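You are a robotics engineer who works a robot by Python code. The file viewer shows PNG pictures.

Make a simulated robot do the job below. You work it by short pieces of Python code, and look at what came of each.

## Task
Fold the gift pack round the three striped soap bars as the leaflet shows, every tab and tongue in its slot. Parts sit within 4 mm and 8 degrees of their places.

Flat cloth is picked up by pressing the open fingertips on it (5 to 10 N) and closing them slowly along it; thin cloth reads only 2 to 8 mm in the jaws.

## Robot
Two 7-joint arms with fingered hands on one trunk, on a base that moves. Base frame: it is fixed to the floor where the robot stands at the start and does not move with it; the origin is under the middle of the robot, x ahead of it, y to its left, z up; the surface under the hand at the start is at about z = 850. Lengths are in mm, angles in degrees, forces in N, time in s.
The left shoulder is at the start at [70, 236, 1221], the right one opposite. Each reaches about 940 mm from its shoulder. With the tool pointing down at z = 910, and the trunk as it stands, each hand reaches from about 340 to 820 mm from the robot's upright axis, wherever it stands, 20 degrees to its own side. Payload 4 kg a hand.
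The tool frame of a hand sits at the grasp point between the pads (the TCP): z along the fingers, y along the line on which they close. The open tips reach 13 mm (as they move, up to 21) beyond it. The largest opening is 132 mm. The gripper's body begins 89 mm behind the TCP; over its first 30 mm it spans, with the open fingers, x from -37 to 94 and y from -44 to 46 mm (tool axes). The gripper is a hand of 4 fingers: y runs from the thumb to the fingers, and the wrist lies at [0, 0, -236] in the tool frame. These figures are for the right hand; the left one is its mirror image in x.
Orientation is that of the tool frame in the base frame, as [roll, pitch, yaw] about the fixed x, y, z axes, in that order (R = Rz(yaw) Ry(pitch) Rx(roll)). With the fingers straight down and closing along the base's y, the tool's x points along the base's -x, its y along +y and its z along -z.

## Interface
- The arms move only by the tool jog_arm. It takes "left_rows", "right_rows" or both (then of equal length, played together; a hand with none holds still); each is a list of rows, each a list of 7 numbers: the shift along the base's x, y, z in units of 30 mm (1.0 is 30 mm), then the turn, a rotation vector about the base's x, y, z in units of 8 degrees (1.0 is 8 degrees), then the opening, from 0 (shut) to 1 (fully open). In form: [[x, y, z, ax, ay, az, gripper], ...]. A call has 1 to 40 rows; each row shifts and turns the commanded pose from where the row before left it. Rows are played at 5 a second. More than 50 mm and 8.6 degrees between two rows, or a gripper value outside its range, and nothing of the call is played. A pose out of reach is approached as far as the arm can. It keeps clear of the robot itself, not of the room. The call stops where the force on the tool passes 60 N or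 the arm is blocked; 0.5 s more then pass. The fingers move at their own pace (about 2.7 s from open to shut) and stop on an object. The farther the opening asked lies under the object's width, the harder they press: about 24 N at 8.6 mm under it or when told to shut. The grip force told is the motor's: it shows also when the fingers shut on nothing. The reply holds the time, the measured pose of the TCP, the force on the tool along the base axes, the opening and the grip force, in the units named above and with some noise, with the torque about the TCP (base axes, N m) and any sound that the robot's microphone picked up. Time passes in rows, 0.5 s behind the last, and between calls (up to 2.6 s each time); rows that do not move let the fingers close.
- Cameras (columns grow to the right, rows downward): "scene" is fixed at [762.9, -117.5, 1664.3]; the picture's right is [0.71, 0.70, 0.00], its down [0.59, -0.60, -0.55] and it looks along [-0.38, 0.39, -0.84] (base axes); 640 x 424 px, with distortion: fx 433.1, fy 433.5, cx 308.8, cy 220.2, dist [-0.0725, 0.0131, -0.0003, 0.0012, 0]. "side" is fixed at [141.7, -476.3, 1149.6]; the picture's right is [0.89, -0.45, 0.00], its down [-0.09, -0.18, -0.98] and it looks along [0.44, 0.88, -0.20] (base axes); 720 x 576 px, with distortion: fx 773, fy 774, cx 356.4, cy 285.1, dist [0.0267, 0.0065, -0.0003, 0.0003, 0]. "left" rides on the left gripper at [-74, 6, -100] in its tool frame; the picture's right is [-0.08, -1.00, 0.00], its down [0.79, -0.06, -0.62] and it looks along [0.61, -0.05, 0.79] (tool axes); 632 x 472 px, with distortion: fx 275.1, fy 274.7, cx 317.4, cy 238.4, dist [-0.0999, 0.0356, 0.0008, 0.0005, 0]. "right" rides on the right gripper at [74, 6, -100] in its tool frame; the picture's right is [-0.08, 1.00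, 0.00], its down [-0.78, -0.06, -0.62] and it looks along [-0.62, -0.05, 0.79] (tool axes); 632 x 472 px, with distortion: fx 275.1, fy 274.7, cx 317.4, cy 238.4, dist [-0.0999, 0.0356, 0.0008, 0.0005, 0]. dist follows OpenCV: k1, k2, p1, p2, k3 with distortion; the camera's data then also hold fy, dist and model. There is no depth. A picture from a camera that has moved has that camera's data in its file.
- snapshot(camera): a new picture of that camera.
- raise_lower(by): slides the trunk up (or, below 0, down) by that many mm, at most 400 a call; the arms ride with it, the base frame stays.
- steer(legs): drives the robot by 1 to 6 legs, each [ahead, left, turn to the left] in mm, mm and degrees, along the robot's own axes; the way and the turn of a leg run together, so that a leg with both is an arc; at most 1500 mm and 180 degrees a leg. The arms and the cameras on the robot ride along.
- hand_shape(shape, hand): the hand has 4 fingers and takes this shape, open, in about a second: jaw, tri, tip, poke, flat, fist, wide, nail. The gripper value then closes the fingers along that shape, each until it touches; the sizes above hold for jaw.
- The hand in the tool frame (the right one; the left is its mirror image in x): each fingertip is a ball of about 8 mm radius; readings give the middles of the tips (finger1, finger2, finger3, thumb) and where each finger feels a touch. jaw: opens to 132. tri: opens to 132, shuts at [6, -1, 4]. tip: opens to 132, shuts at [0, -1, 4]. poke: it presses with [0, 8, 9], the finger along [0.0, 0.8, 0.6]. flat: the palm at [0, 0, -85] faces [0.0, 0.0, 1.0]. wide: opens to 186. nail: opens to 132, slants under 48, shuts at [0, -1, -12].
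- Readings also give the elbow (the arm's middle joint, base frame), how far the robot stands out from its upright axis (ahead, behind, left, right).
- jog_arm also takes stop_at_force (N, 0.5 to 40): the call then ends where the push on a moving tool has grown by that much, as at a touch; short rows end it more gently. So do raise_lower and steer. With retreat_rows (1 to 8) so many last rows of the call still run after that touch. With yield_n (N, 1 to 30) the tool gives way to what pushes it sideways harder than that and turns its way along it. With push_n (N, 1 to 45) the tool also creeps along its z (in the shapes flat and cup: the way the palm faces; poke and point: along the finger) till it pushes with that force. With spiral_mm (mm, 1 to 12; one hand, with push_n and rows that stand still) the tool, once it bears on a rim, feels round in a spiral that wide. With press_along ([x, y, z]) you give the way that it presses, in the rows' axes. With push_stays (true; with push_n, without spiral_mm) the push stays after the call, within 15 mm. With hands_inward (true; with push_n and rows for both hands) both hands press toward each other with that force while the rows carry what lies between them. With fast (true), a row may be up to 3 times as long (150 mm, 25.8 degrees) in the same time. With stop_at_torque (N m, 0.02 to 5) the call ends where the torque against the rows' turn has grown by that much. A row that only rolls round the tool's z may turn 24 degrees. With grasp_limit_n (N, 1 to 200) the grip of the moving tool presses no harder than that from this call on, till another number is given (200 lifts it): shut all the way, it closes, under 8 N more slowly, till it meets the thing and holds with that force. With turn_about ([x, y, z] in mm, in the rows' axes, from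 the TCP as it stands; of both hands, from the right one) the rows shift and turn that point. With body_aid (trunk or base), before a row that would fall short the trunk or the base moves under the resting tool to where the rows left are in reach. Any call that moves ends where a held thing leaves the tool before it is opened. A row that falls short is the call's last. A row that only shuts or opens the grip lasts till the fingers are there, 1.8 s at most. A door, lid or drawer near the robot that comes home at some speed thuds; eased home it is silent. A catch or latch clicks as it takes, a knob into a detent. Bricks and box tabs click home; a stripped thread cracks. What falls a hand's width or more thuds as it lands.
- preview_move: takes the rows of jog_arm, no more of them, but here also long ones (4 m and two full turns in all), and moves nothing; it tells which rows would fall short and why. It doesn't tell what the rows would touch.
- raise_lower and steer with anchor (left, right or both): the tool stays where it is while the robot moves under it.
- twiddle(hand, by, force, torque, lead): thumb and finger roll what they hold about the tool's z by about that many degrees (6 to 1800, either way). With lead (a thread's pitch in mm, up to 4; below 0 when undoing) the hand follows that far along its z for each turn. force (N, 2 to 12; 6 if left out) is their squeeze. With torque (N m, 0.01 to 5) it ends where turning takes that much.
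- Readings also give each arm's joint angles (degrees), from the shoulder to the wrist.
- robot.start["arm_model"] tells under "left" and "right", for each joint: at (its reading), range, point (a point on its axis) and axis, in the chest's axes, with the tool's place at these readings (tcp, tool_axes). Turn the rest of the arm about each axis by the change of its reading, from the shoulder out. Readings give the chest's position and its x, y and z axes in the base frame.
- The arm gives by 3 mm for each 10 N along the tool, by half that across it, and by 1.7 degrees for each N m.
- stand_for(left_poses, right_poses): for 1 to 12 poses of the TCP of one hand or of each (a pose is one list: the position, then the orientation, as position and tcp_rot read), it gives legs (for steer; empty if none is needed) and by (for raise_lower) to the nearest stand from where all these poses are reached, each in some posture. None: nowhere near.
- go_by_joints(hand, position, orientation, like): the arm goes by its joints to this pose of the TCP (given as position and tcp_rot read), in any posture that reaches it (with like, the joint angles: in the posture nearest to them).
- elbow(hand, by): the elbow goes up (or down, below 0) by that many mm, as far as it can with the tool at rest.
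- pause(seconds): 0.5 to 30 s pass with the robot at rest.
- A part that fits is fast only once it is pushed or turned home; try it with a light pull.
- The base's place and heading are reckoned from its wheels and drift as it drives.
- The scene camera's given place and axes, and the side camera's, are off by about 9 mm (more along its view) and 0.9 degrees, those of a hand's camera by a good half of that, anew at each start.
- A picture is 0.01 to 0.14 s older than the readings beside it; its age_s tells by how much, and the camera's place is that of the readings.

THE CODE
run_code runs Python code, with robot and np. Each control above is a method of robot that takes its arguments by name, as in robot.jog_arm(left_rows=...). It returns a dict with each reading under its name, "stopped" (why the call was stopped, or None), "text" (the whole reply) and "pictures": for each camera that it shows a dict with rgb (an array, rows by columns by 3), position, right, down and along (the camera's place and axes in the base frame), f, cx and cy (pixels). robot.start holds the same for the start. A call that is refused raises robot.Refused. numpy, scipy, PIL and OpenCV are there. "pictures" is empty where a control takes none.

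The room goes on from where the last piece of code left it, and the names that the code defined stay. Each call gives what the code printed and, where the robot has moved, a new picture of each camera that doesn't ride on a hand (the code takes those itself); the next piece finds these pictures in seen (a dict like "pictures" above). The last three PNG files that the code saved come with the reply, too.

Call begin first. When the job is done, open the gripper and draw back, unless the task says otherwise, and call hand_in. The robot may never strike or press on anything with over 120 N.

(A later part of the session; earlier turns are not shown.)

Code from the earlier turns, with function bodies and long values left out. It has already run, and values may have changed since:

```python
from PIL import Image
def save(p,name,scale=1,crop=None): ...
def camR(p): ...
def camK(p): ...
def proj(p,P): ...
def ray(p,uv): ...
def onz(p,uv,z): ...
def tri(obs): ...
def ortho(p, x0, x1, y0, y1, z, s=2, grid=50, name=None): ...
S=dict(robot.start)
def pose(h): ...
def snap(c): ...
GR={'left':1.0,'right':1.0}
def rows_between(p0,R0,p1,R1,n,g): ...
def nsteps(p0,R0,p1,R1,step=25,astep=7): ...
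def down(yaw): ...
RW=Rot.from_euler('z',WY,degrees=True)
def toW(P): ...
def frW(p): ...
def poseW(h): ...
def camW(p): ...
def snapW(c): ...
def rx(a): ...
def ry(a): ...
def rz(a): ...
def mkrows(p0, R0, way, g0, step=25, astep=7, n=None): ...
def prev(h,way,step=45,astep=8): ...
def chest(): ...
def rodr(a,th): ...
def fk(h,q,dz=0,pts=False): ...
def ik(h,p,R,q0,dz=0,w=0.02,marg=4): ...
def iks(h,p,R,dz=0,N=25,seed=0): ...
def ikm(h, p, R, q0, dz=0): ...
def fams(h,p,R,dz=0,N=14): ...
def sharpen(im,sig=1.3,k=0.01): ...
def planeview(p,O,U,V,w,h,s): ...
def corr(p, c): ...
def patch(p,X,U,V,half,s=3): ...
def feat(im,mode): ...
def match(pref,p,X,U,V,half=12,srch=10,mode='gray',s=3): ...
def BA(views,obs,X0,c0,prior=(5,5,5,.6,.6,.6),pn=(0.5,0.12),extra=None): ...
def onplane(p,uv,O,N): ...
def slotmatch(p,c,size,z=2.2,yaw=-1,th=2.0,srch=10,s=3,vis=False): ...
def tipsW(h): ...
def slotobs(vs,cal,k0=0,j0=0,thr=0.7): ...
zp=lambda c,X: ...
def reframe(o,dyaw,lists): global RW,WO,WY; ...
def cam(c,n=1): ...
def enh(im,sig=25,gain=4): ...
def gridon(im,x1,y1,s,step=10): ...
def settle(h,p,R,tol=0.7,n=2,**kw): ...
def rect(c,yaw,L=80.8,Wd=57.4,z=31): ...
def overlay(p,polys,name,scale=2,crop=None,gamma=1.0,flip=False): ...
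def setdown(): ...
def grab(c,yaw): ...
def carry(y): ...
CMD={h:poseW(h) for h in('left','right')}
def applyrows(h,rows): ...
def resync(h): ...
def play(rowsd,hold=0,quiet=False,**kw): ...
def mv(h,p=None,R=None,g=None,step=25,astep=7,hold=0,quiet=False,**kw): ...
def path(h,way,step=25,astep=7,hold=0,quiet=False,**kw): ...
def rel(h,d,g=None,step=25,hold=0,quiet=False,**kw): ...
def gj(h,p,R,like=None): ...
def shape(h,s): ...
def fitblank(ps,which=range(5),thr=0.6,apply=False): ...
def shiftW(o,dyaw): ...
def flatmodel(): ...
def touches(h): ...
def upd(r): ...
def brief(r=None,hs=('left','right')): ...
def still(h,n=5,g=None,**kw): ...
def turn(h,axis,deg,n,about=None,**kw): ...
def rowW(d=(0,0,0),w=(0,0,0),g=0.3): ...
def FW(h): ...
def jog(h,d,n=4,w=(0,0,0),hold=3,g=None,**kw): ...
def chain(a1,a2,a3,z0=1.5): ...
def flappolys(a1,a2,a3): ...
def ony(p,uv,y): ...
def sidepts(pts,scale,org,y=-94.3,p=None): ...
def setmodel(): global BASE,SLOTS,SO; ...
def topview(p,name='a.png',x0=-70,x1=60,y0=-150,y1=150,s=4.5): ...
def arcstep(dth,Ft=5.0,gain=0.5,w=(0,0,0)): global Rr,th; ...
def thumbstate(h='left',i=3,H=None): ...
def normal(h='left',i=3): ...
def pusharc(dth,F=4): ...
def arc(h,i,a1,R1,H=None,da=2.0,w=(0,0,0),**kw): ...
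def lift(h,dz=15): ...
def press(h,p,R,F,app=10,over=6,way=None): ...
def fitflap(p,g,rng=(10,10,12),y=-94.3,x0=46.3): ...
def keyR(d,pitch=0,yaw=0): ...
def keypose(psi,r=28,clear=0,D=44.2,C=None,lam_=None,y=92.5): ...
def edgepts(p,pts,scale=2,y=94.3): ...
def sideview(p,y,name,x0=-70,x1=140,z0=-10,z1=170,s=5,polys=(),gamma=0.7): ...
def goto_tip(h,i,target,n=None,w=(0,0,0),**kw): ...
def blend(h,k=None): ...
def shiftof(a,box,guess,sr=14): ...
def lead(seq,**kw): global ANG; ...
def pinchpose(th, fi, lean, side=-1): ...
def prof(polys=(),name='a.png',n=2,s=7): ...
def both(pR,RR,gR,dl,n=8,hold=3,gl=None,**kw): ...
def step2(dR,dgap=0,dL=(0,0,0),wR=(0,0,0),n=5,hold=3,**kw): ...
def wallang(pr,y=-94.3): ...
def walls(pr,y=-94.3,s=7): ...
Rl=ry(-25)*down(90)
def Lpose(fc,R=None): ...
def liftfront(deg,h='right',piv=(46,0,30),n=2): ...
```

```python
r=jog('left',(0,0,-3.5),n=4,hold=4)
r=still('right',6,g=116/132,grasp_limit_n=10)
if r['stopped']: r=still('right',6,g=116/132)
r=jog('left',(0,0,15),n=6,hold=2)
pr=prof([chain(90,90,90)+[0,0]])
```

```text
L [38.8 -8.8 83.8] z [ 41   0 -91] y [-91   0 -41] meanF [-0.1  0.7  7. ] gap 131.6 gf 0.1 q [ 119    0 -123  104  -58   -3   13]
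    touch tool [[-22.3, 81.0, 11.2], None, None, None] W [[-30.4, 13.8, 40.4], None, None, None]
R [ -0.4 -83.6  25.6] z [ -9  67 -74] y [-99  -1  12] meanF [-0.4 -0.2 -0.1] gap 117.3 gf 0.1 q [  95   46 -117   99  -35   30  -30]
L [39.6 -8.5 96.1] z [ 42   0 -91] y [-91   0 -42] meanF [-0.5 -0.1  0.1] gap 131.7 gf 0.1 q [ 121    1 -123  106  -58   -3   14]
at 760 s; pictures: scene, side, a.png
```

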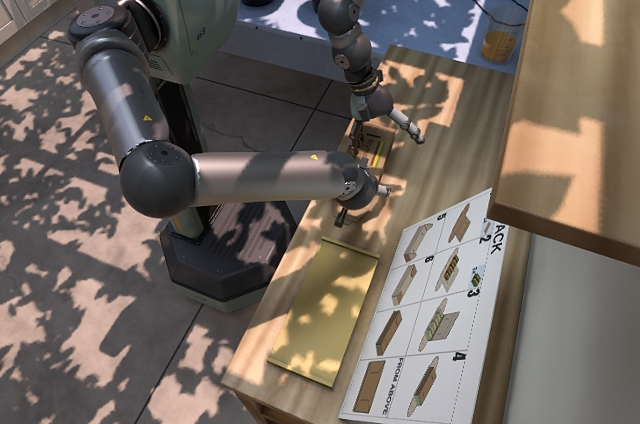

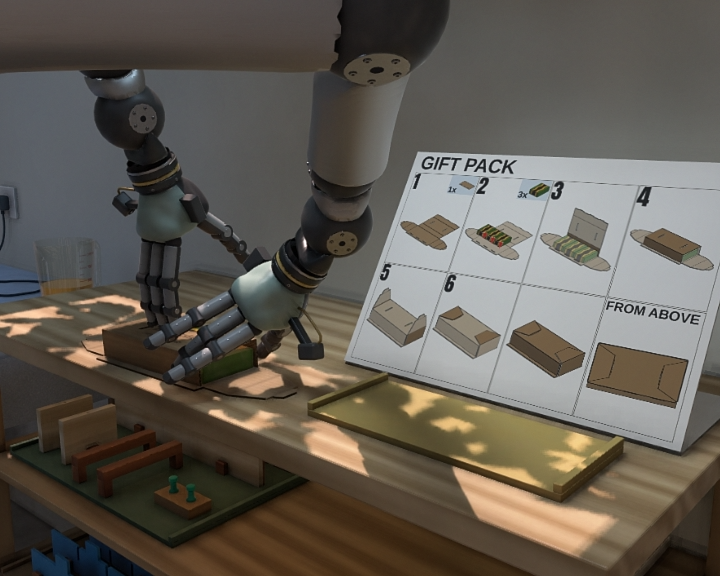

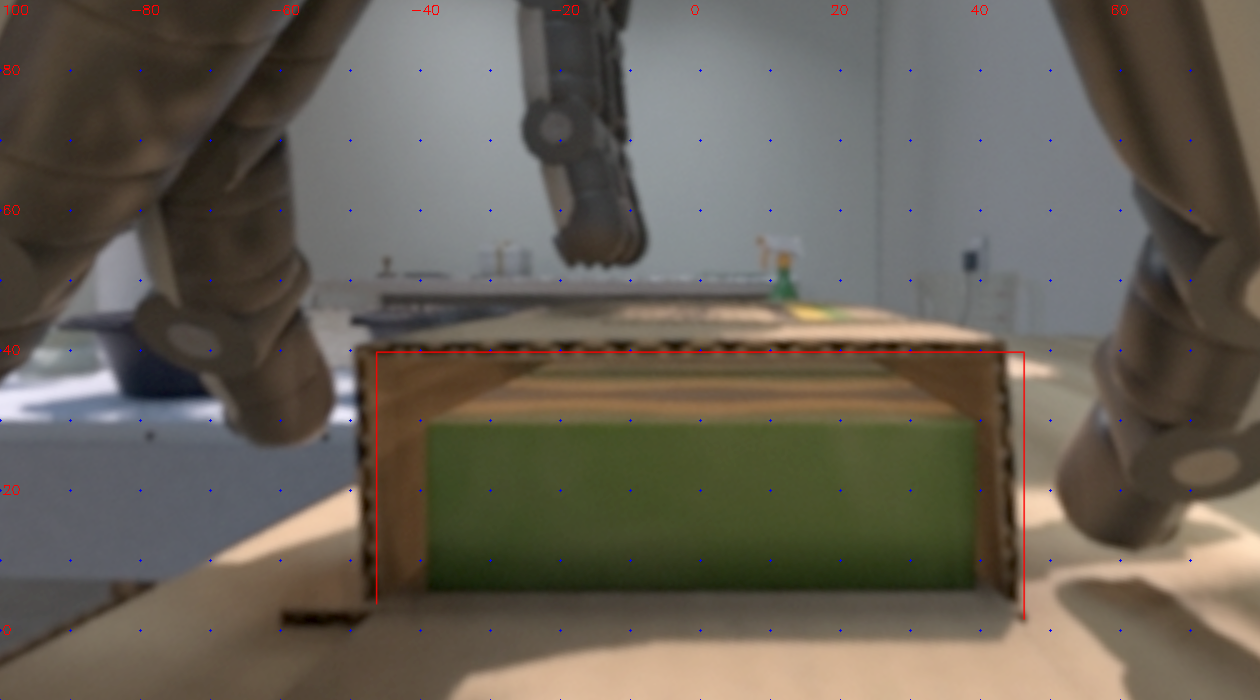

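```python
p,R=CMD['right']; zt=R.as_matrix()[:,2]
r=mv('right',p-45*zt+np.array([0,-5,10]),R,step=10,quiet=True)
r=jog('left',(0,0,25),n=3,hold=0,quiet=True)
t=prev('left',[((5,130,100),down(180),1.0)])
r=mv('left',(5,130,100),down(180),step=25)
r=mv('left',(5,130,80),down(180),step=25,hold=3)
t=prev('right',[((5,-130,110),down(0),1.0)])
r=mv('right',(5,-130,110),down(0),g=1.0,step=25)
r=mv('right',(5,-130,80),down(0),step=25,hold=3)
pl=cam('left',4); pr=cam('right',4)
def gam(im,g=0.6): return np.clip((im/255.)**g*255,0,255).astype(np.uint8)
Image.fromarray(gam(ortho(pl,-70,60,40,205,3,7,10))).save('a.png'); Image.fromarray(gam(ortho(pr,-70,60,-205,-40,3,7,10))).save('b.png')
Image.fromarray(gam(np.hstack([ortho(pl,-70,60,30,110,41.2,7,10),ortho(pr,-70,60,-110,-30,41.2,7,10)]))).save('c.png')
```

```text
PREVIEW 12 rows: every row is in reach
left fingertips at the last pose, as now bent (base frame): [[331.0, 511.0, 944.0], [352.0, 520.0, 945.0], [373.0, 530.0, 945.0], [291.0, 656.0, 946.0]]
L [  5.6 130.2  99.6] z [   0    0 -100] y [   0 -100    0] F [ 0.4  0.2 -0.2] gap 131.7 gf 0.1 q [ 114   26 -116  105  -70   17   80]
L [  4.8 130.1  80.1] z [   0    0 -100] y [   0 -100    0] meanF [ 0.1 -0.1 -0.1] gap 131.7 gf 0.1 q [ 112   26 -116  105  -69   15   80]
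PREVIEW 12 rows: every row is in reach
right fingertips at the last pose, as now bent (base frame): [[367.0, 435.0, 971.0], [402.0, 412.0, 955.0], [408.0, 455.0, 973.0], [457.0, 291.0, 957.0]]
R [   5.2 -129.6  109.8] z [   0    0 -100] y [  0 100   0] F [0.3 0.4 0.2] gap 131.6 gf 0.0 q [ 115   28 -116  104  -72   18   72]
R [   3.8 -129.4   80.3] z [   0    0 -100] y [  0 100   0] meanF [ 0.  -0.1 -0.5] gap 131.6 gf 0.0 q [ 112   28 -117  104  -70   15   72]
at 772 s; pictures: scene, side, a.png, b.png, c.png
```

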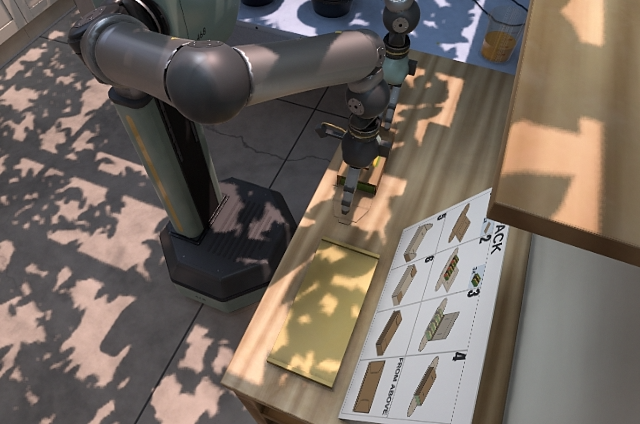

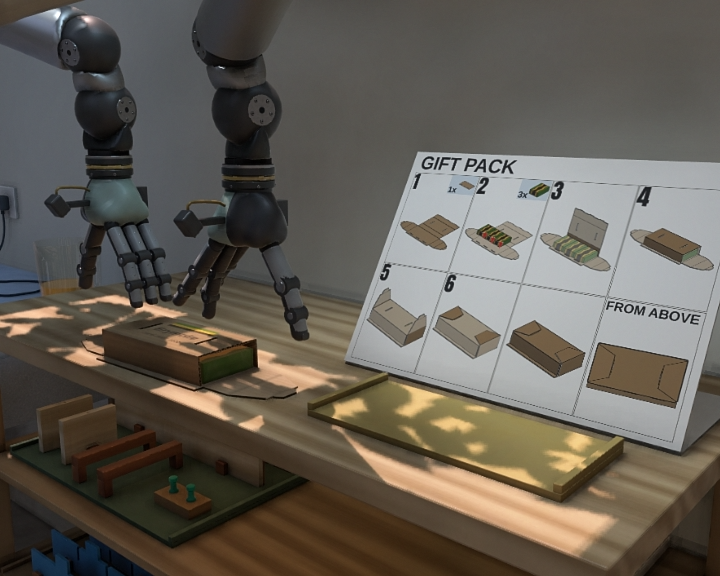

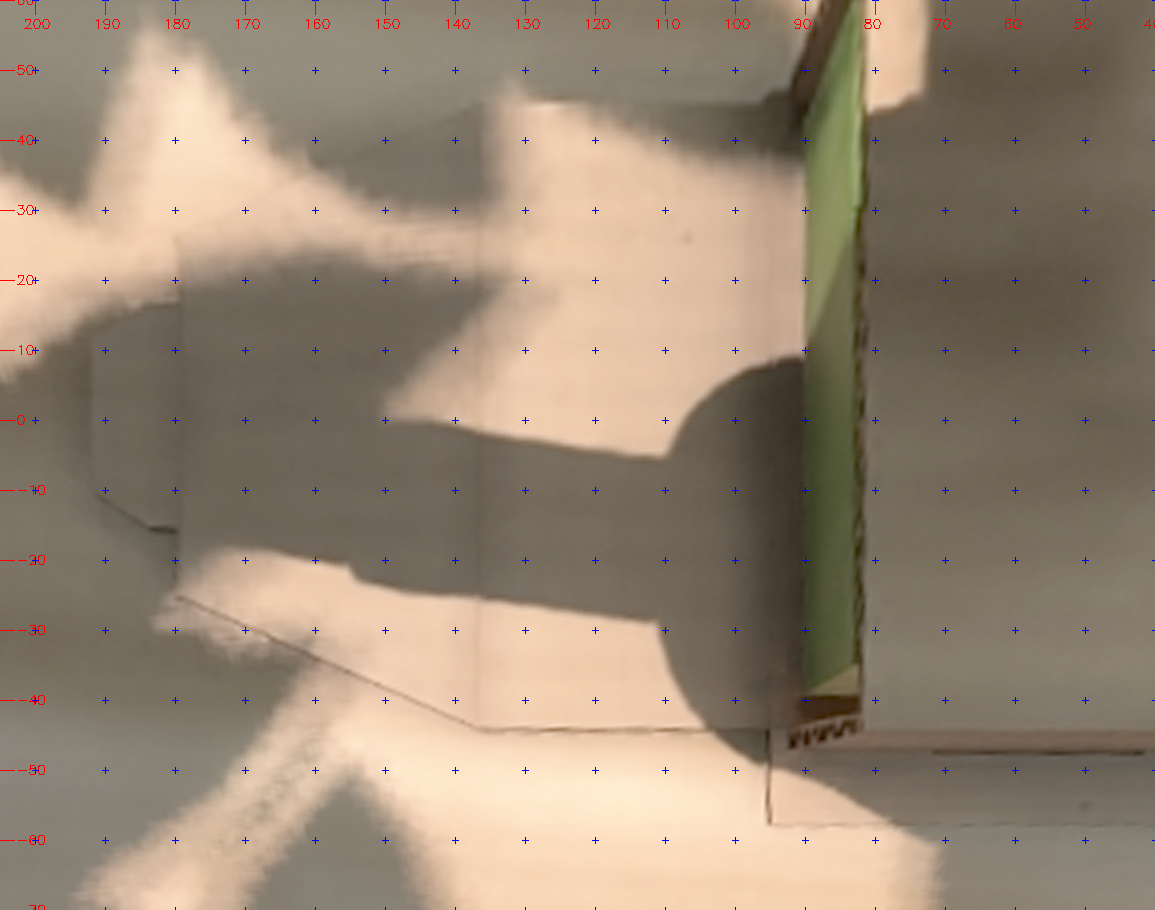

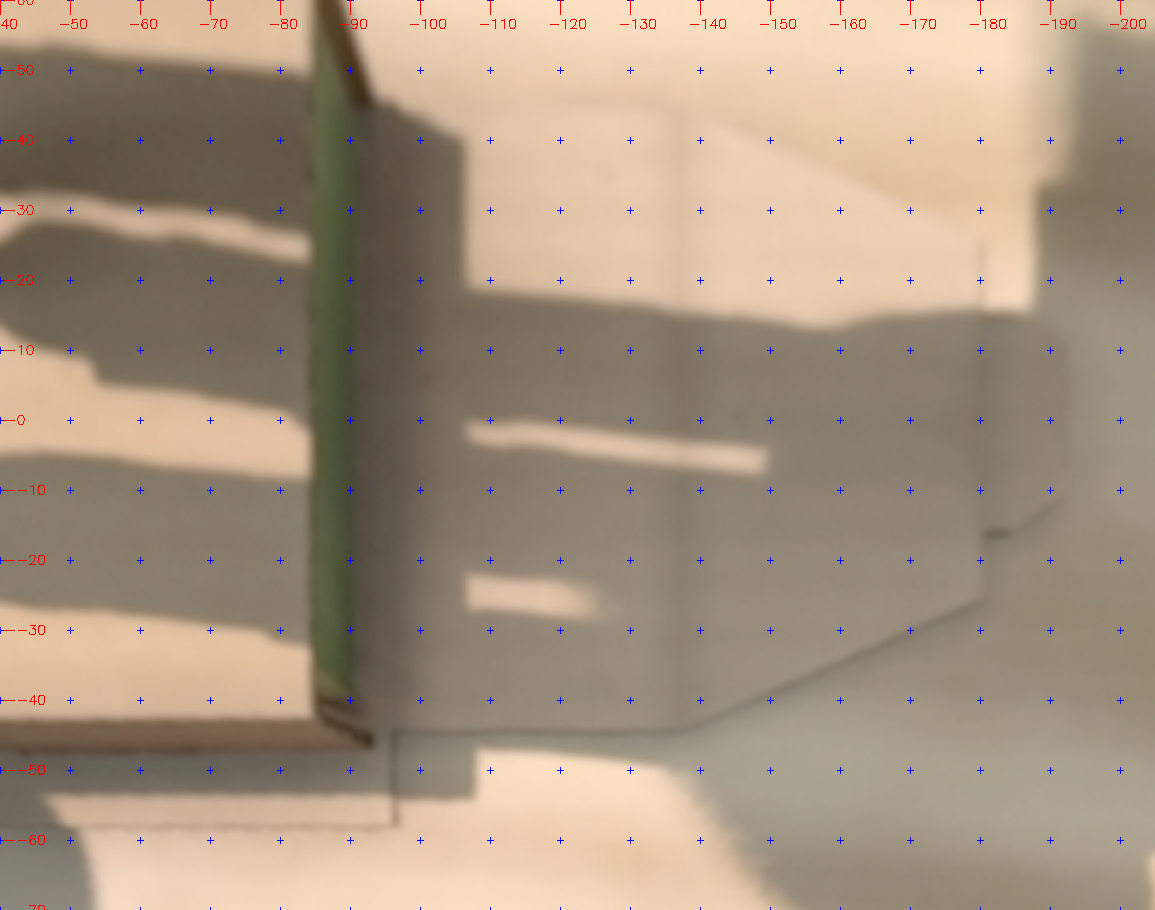

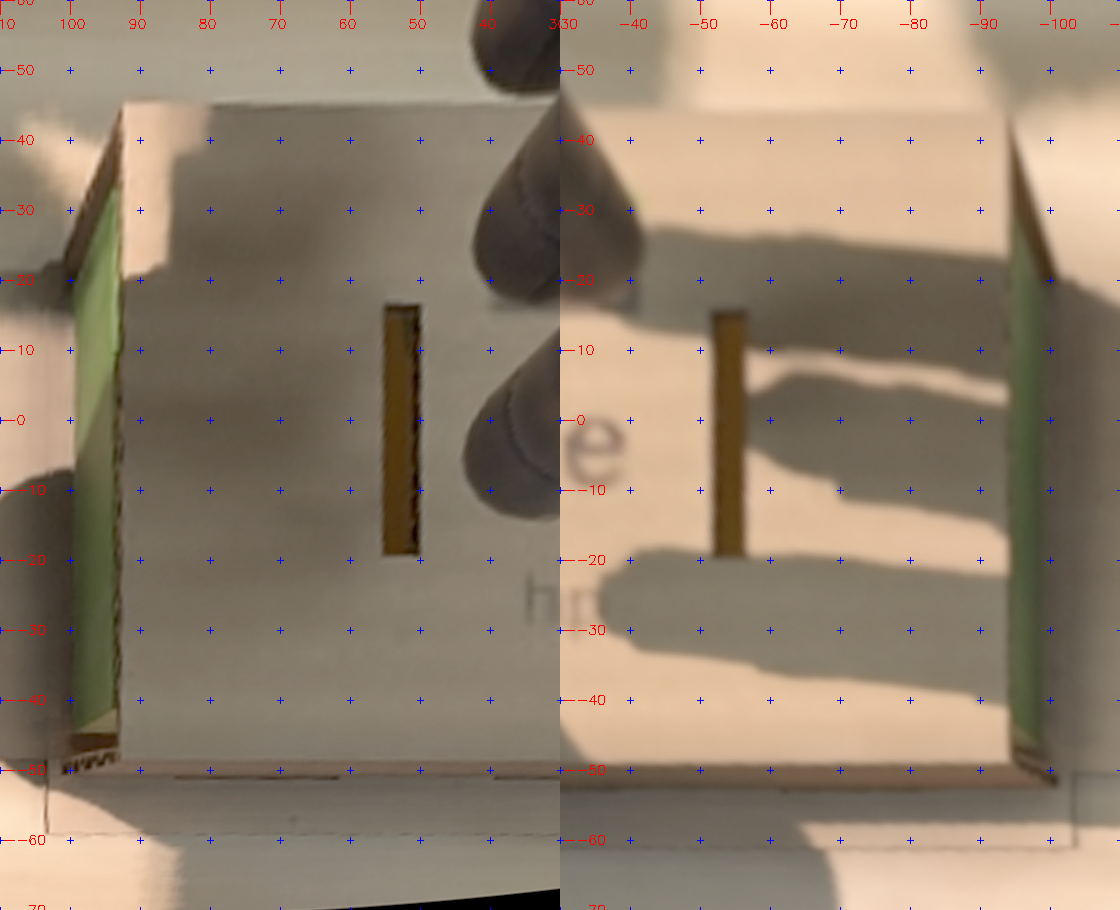

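```python
shape('right','jaw'); GR['right']=1.0
r=press('right',(-3,-112,53.5),down(0),15,way=[((-3,-112,75),down(0),1.0)])
shape('left','nail'); GR['left']=1.0
r=mv('left',(0,175,85),down(180),g=0.34,hold=8)
print(np.array(S['left_fingertips']))
pl=cam('left',2); save(pl,'a.png',2)
```

```text
R [  -2.2 -111.5   48.7] z [   0    3 -100] y [  0 100   3] meanF [-0.5 -3.1 12.6] gap 131.4 gf 0.2 q [ 108   27 -117  104  -66   11   74]
    touch tool [[22.8, 74.3, 11.0], [-0.1, 73.3, 11.2], [-22.9, 73.8, 9.7], None] W [[-24.8, -36.8, 40.1], [-1.9, -37.8, 39.9], [20.9, -37.5, 41.5], None]
L [  0.9 176.3  85.4] z [   0    0 -100] y [   0 -100    0] meanF [ 0.1  0.  -0.1] gap 43.3 gf 0.0 q [ 114   32 -118  108  -70   14   76]
[[-23.6  99.8  -9.5]
 [  0.   30.  -10.5]
 [ 23.1  97.   -7.5]
 [  0.5 -32.4 -11.9]]
at 783 s; pictures: scene, side, a.png
```

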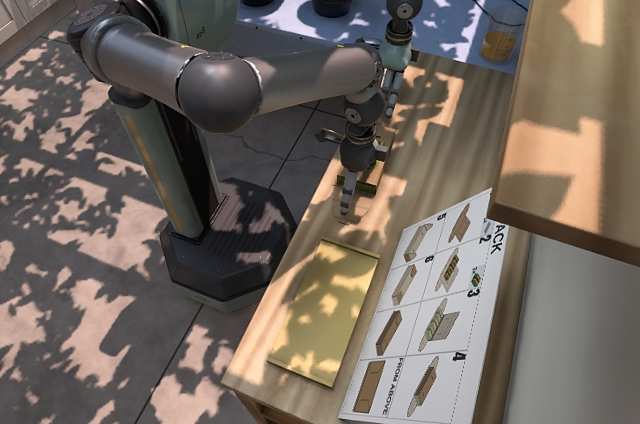

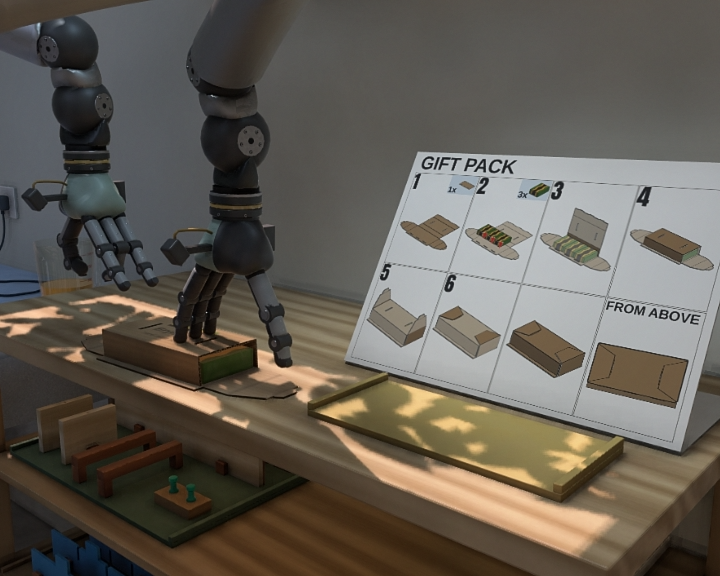

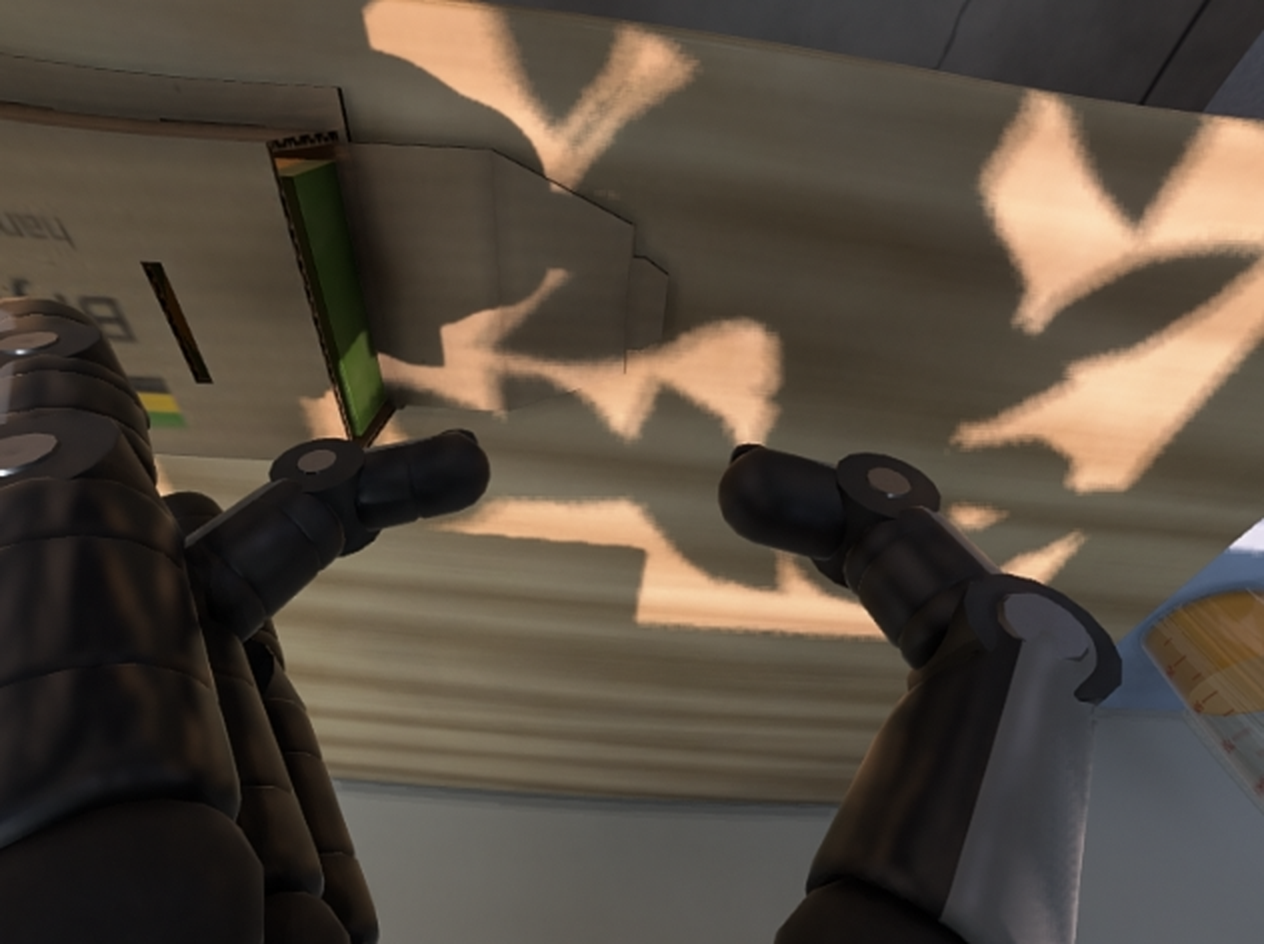

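```python
TH=np.array([0.5,-32.4,-11.9])
Rn=down(130)*rx(-7)
print(Rn.as_matrix().round(2))
def thpose(c,R,th=None): return np.array(c,float)-R.apply(TH if th is None else th)
c0=np.array([3,203,11.])
way=[(thpose(c0+[0,0,60],Rn),Rn,0.34),(thpose(c0+[0,0,15],Rn),Rn,0.34)]
t=prev('left',way)
r=path('left',way,step=15,hold=2); print(tipsW('left').round(1))
r=jog('left',(0,0,-8),n=4,hold=0,stop_at_force=2,quiet=True)
r=jog('left',(0,0,-10),n=10,hold=0,stop_at_force=2)
r=still('left',6,push_n=2.5,press_along=[0,0,-1]); print(tipsW('left').round(1),normal('left',3))
pl=cam('left',2); save(pl,'a.png',2); save(cam('side',2),'b.png',5,crop=(40,270,240,400))
```

```text
[[ 0.6 -0.8 -0.1]
 [-0.8 -0.6 -0.1]
 [ 0.   0.1 -1. ]]
PREVIEW 8 rows: every row is in reach
left fingertips at the last pose, as now bent (base frame): [[212.0, 543.0, 889.0], [263.0, 596.0, 883.0], [254.0, 526.0, 887.0], [289.0, 651.0, 876.0]]
L [-23.1 183.   18. ] z [-10  -8 -99] y [-76 -64  13] meanF [ 0.2  0.1 -0.5] gap 43.3 gf 0.0 q [ 109   34 -125  108  -59   14   24]
[[-113.1  138.2   40.1]
 [ -44.8  164.7   32.2]
 [ -81.4  103.2   39.2]
 [   3.   204.2   25.7]]
L [-23.  182.8   1.8] z [-10  -8 -99] y [-76 -64  13] F [0.1 0.9 0.3] gap 43.3 gf 0.0 q [ 107   34 -126  106  -58   13   23]
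L [-23.2 182.6   1.3] z [ -9  -8 -99] y [-76 -64  12] meanF [0.4 0.6 2.2] gap 43.3 gf 0.0 q [ 107   34 -126  107  -58   13   23]
    touch tool [None, None, None, [0.0, -32.8, -3.2]] W [None, None, None, [2.0, 203.9, 0.4]]
[[-113.3  137.6   23. ]
 [ -45.   164.3   15.4]
 [ -81.5  102.7   22.2]
 [   2.4  204.1   10.7]] [ -0.4  -0.2 -10.3]
at 791 s; pictures: scene, side, a.png, b.png
```

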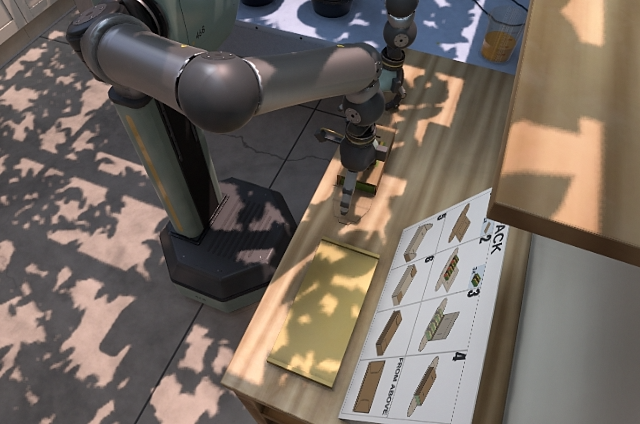

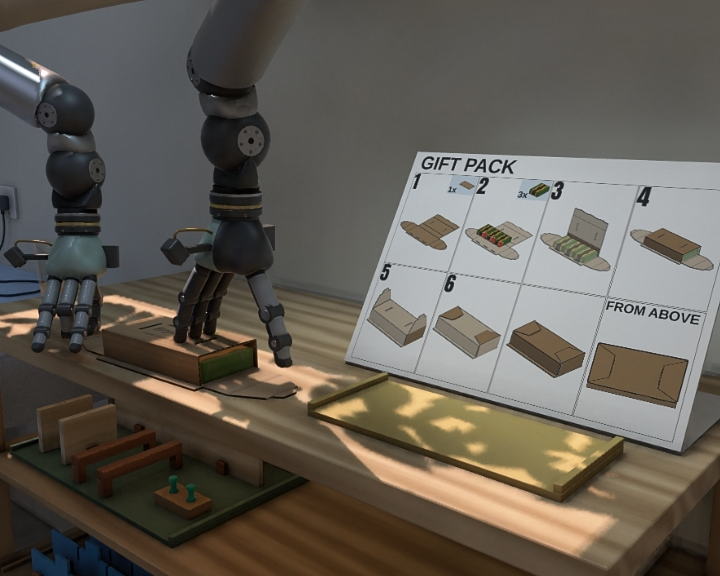

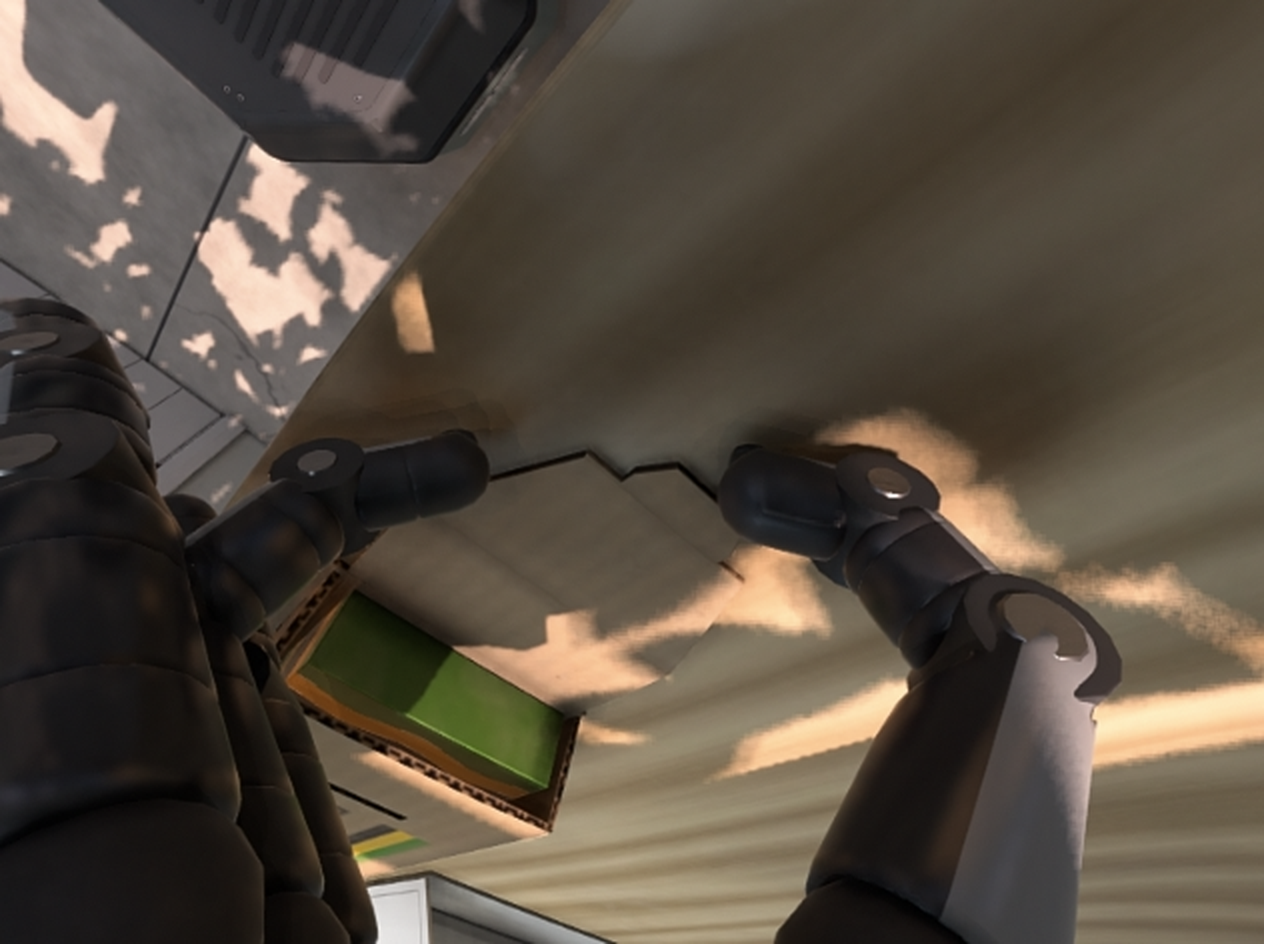

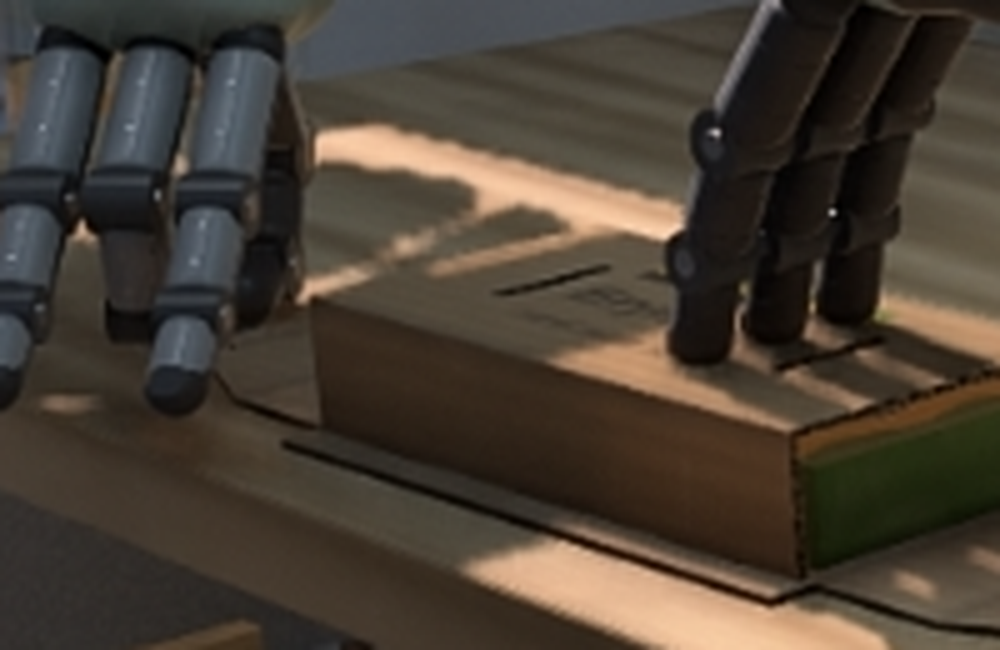

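```python
def rep(h,i=3):
    c=tipsW(h)[i]; print(h[0],'c',c.round(1),'F',FW(h).round(1),'n',normal(h,i),[k for k,x in enumerate(S['_last'].get(h+'_touch') or []) if x],S['_last']['stopped'] and S['_last']['stopped'][:60], [l for l in S['_last']['text'].split('\n') if l.startswith('heard')])
r=jog('left',(0,-6,-0.5),n=5,quiet=True); rep('left')
for i in range(7):
    r=jog('left',(0,-1.2,0),n=2,quiet=True); rep('left')
    if FW('left')[1]>3.2: break
pl=cam('left',2); save(pl,'a.png',4,crop=(200,150,460,380))
```

```text
l c [  2.3 200.4  10.1] F [-1.   4.5  5.9] n [ -0.5  -2.8 -10.1] [3] None []
l c [  3.  200.3   9.5] F [-1.3  5.8  6.7] n [-0.9 -3.4 -7.9] [3] None []
at 794 s; pictures: scene, side, a.png
```

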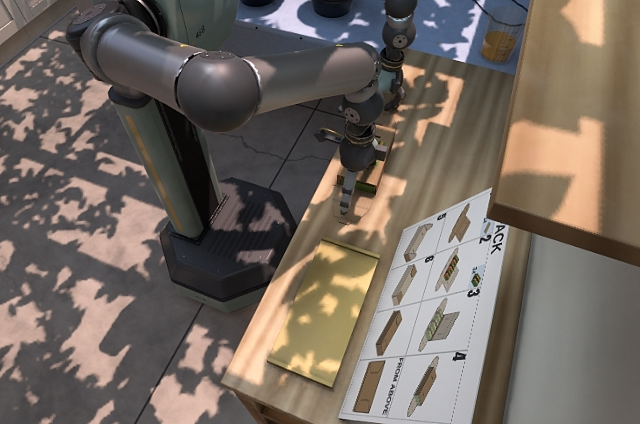

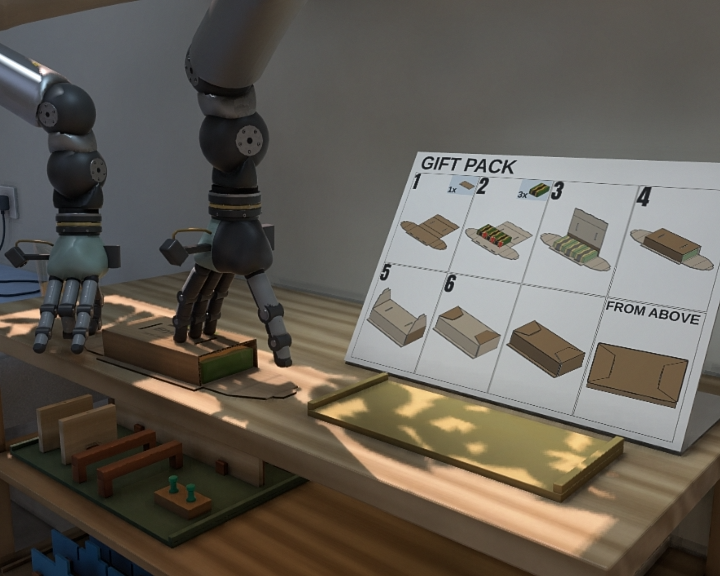

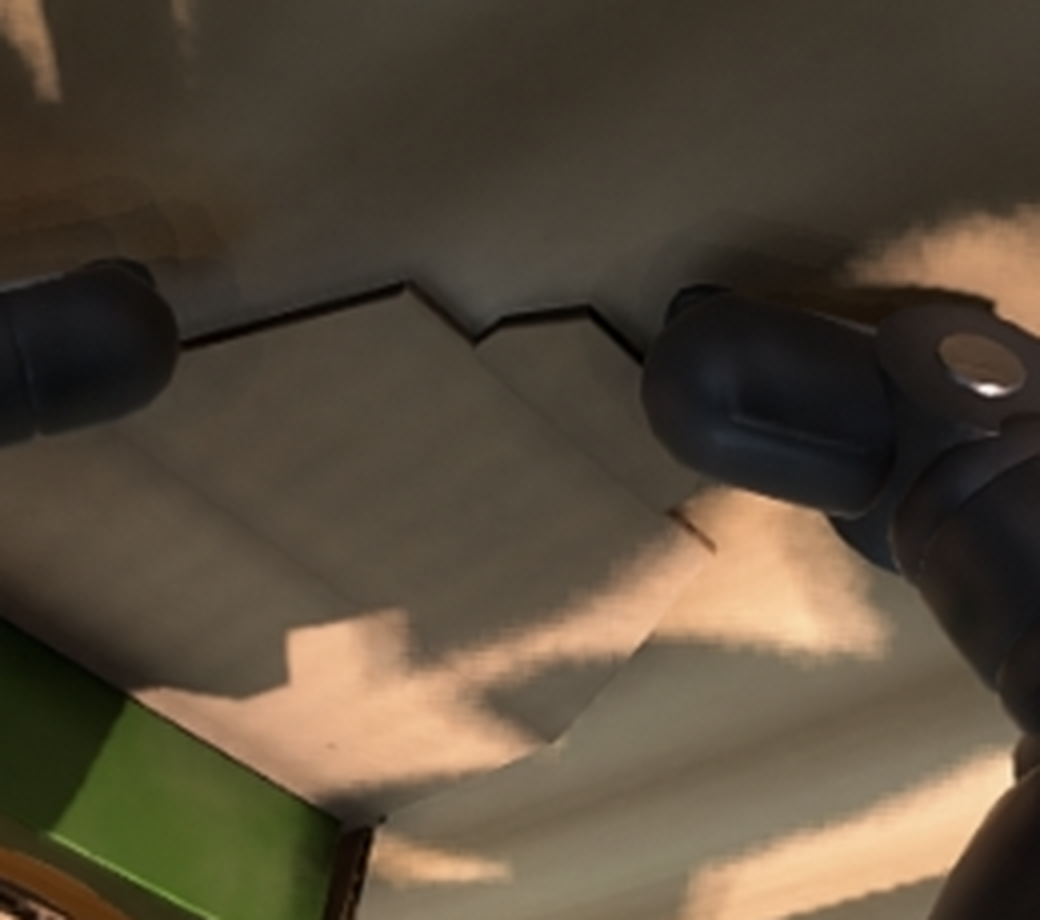

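```python
for i in range(4):
    r=jog('left',(0,-0.1,1.5),n=2,quiet=True); rep('left')
pl=cam('left',2); save(pl,'a.png',4,crop=(200,150,460,380))
```

```text
l c [  1.8 199.9   7.9] F [-1.5  6.2  6.6] n [-0.4 -4.3 -8.2] [3] None []
l c [  3.1 200.5   9.3] F [-1.8  5.6  3.8] n [ -1.9  -6.8 -10. ] [3] None []
l c [  2.7 199.5  10.1] F [-1.3  4.7  1.2] n [-1.8 -7.8 -9.8] [3] None []
l c [  2.1 201.1  10.2] F [ 0.5  3.6 -0.2] n [-1.2 -9.1 -9.2] [3] None []
at 800 s; pictures: scene, side, a.png
```

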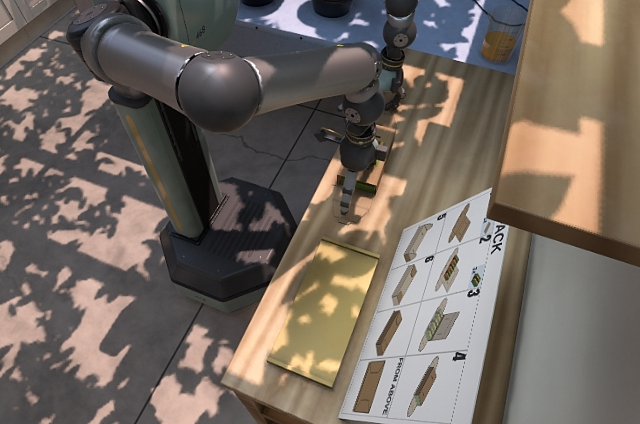

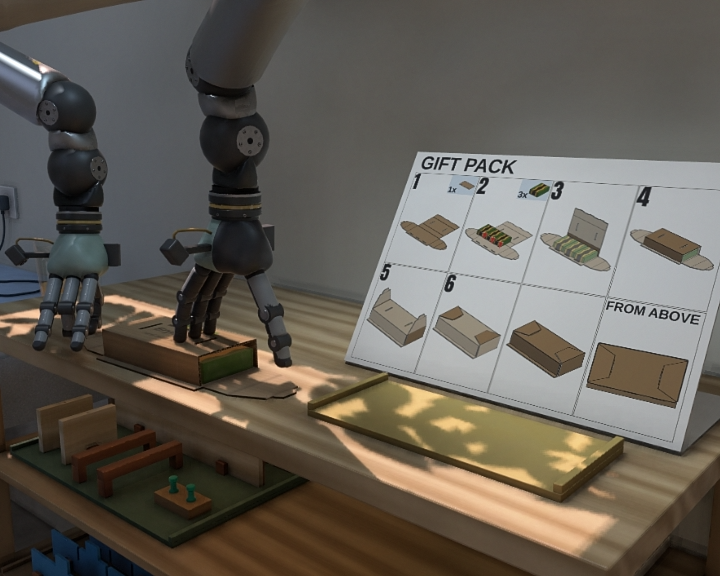

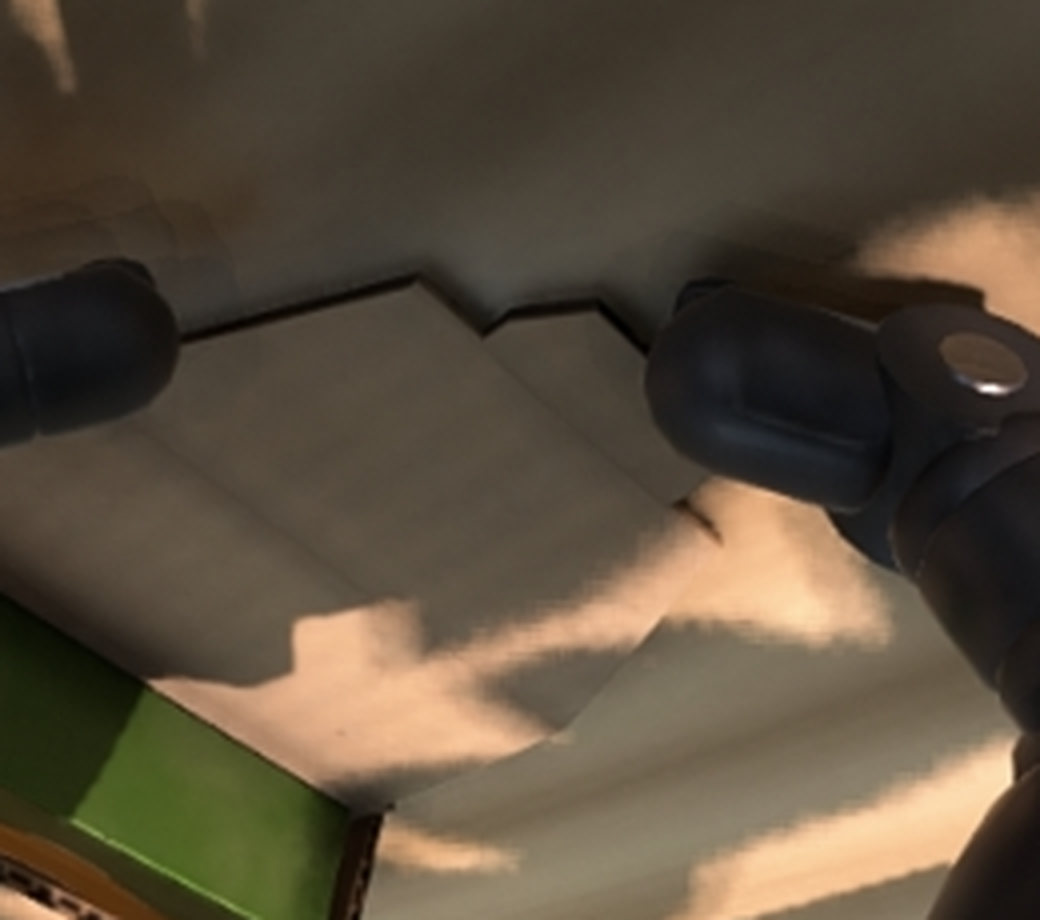

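```python
def pushlift(h,s,dz,F=4,n=8,dy=0):
    c=tipsW(h)[3]+[0,-s*9,-9.2]; d=c[1:]-np.array([s*96,1.5]); er=np.r_[0,d/np.linalg.norm(d)]; et=np.array([0,-s*er[2],s*er[1]])
    r=jog(h,et*dz+[0,dy,0],n=n,quiet=True,push_n=F,press_along=[float(x) for x in RW.apply(-er)]); rep(h); return r
for i in range(3):
    r=pushlift('left',1,2.5,4,n=5)
    if FW('left')[1]<1.5: break
pl=cam('left',2); save(pl,'a.png',4,crop=(200,150,460,380))
```

```text
l c [  2.4 200.   12.6] F [ 1.1  3.5 -0. ] n [ -2.2  -9.6 -10.3] [3] None []
l c [  2.1 199.8  15.5] F [0.8 3.8 0. ] n [-1.4 -8.2 -9.6] [3] None []
l c [  2.4 200.7  18.5] F [0.6 3.7 0.2] n [-2.6 -9.7 -9.6] [3] None []
at 805 s; pictures: scene, side, a.png
```

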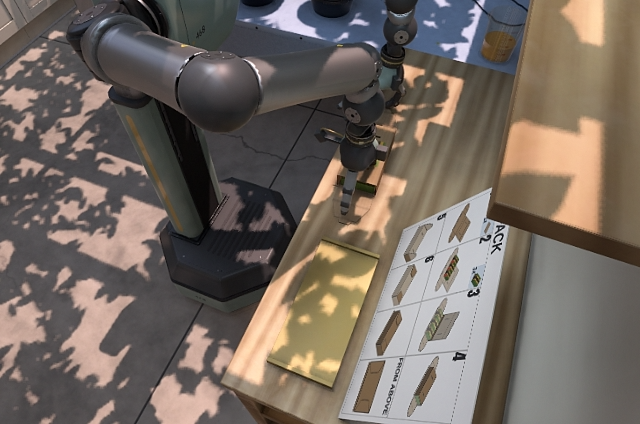

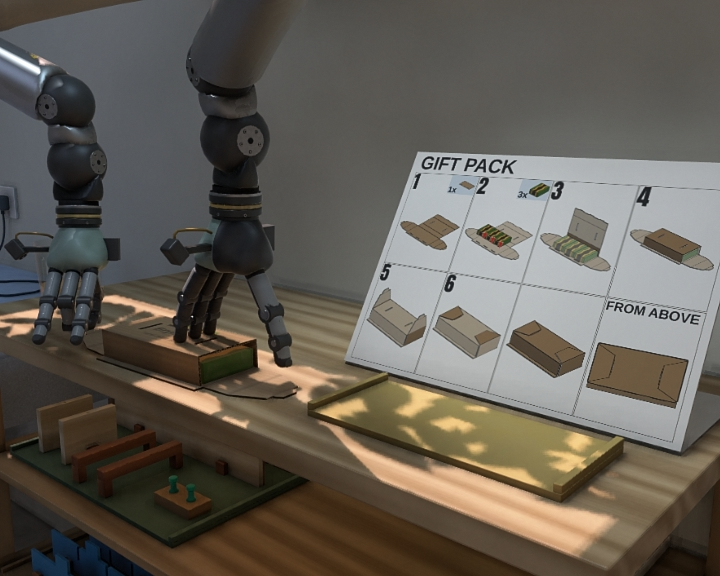

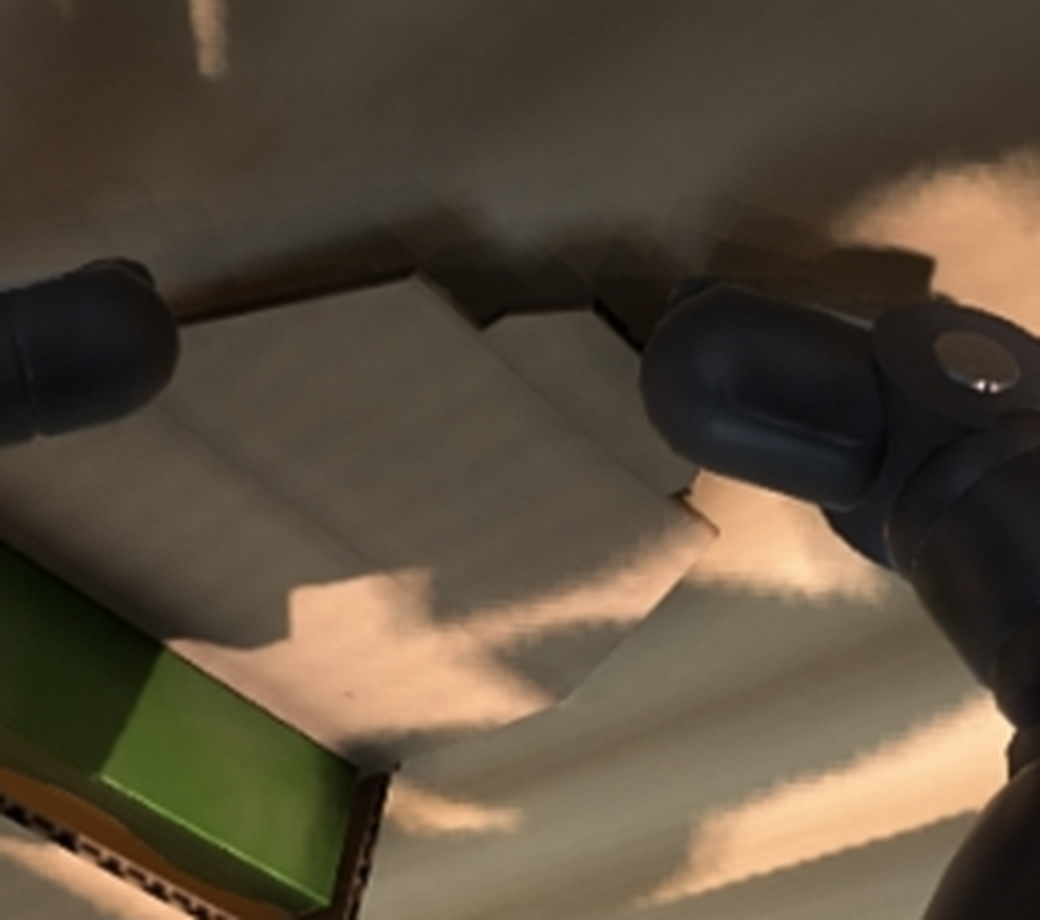

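```python
for i in range(5):
    r=pushlift('left',1,5,3.7,n=8)
    if np.linalg.norm(FW('left'))<1.5: break
pl=cam('left',2); save(pl,'a.png',4,crop=(200,150,460,380)); save(cam('side',2),'b.png',5,crop=(20,250,220,400))
```

```text
l c [  1.6 199.7  24.6] F [0.4 4.1 0.1] n [-1.1 -8.8 -7.5] [3] None []
l c [  1.1 198.2  25.9] F [ 0.2  4.  -0.3] n [-2.2 -8.1 -8.9] [3] None []
l c [  1.6 197.3  31.3] F [ 0.7  3.3 -0.2] n [-1.1 -8.4 -9.1] [3] None []
l c [  1.9 187.1  38.3] F [0.1 0.1 0.2] n None [] None []
at 815 s; pictures: scene, side, a.png, b.png
```

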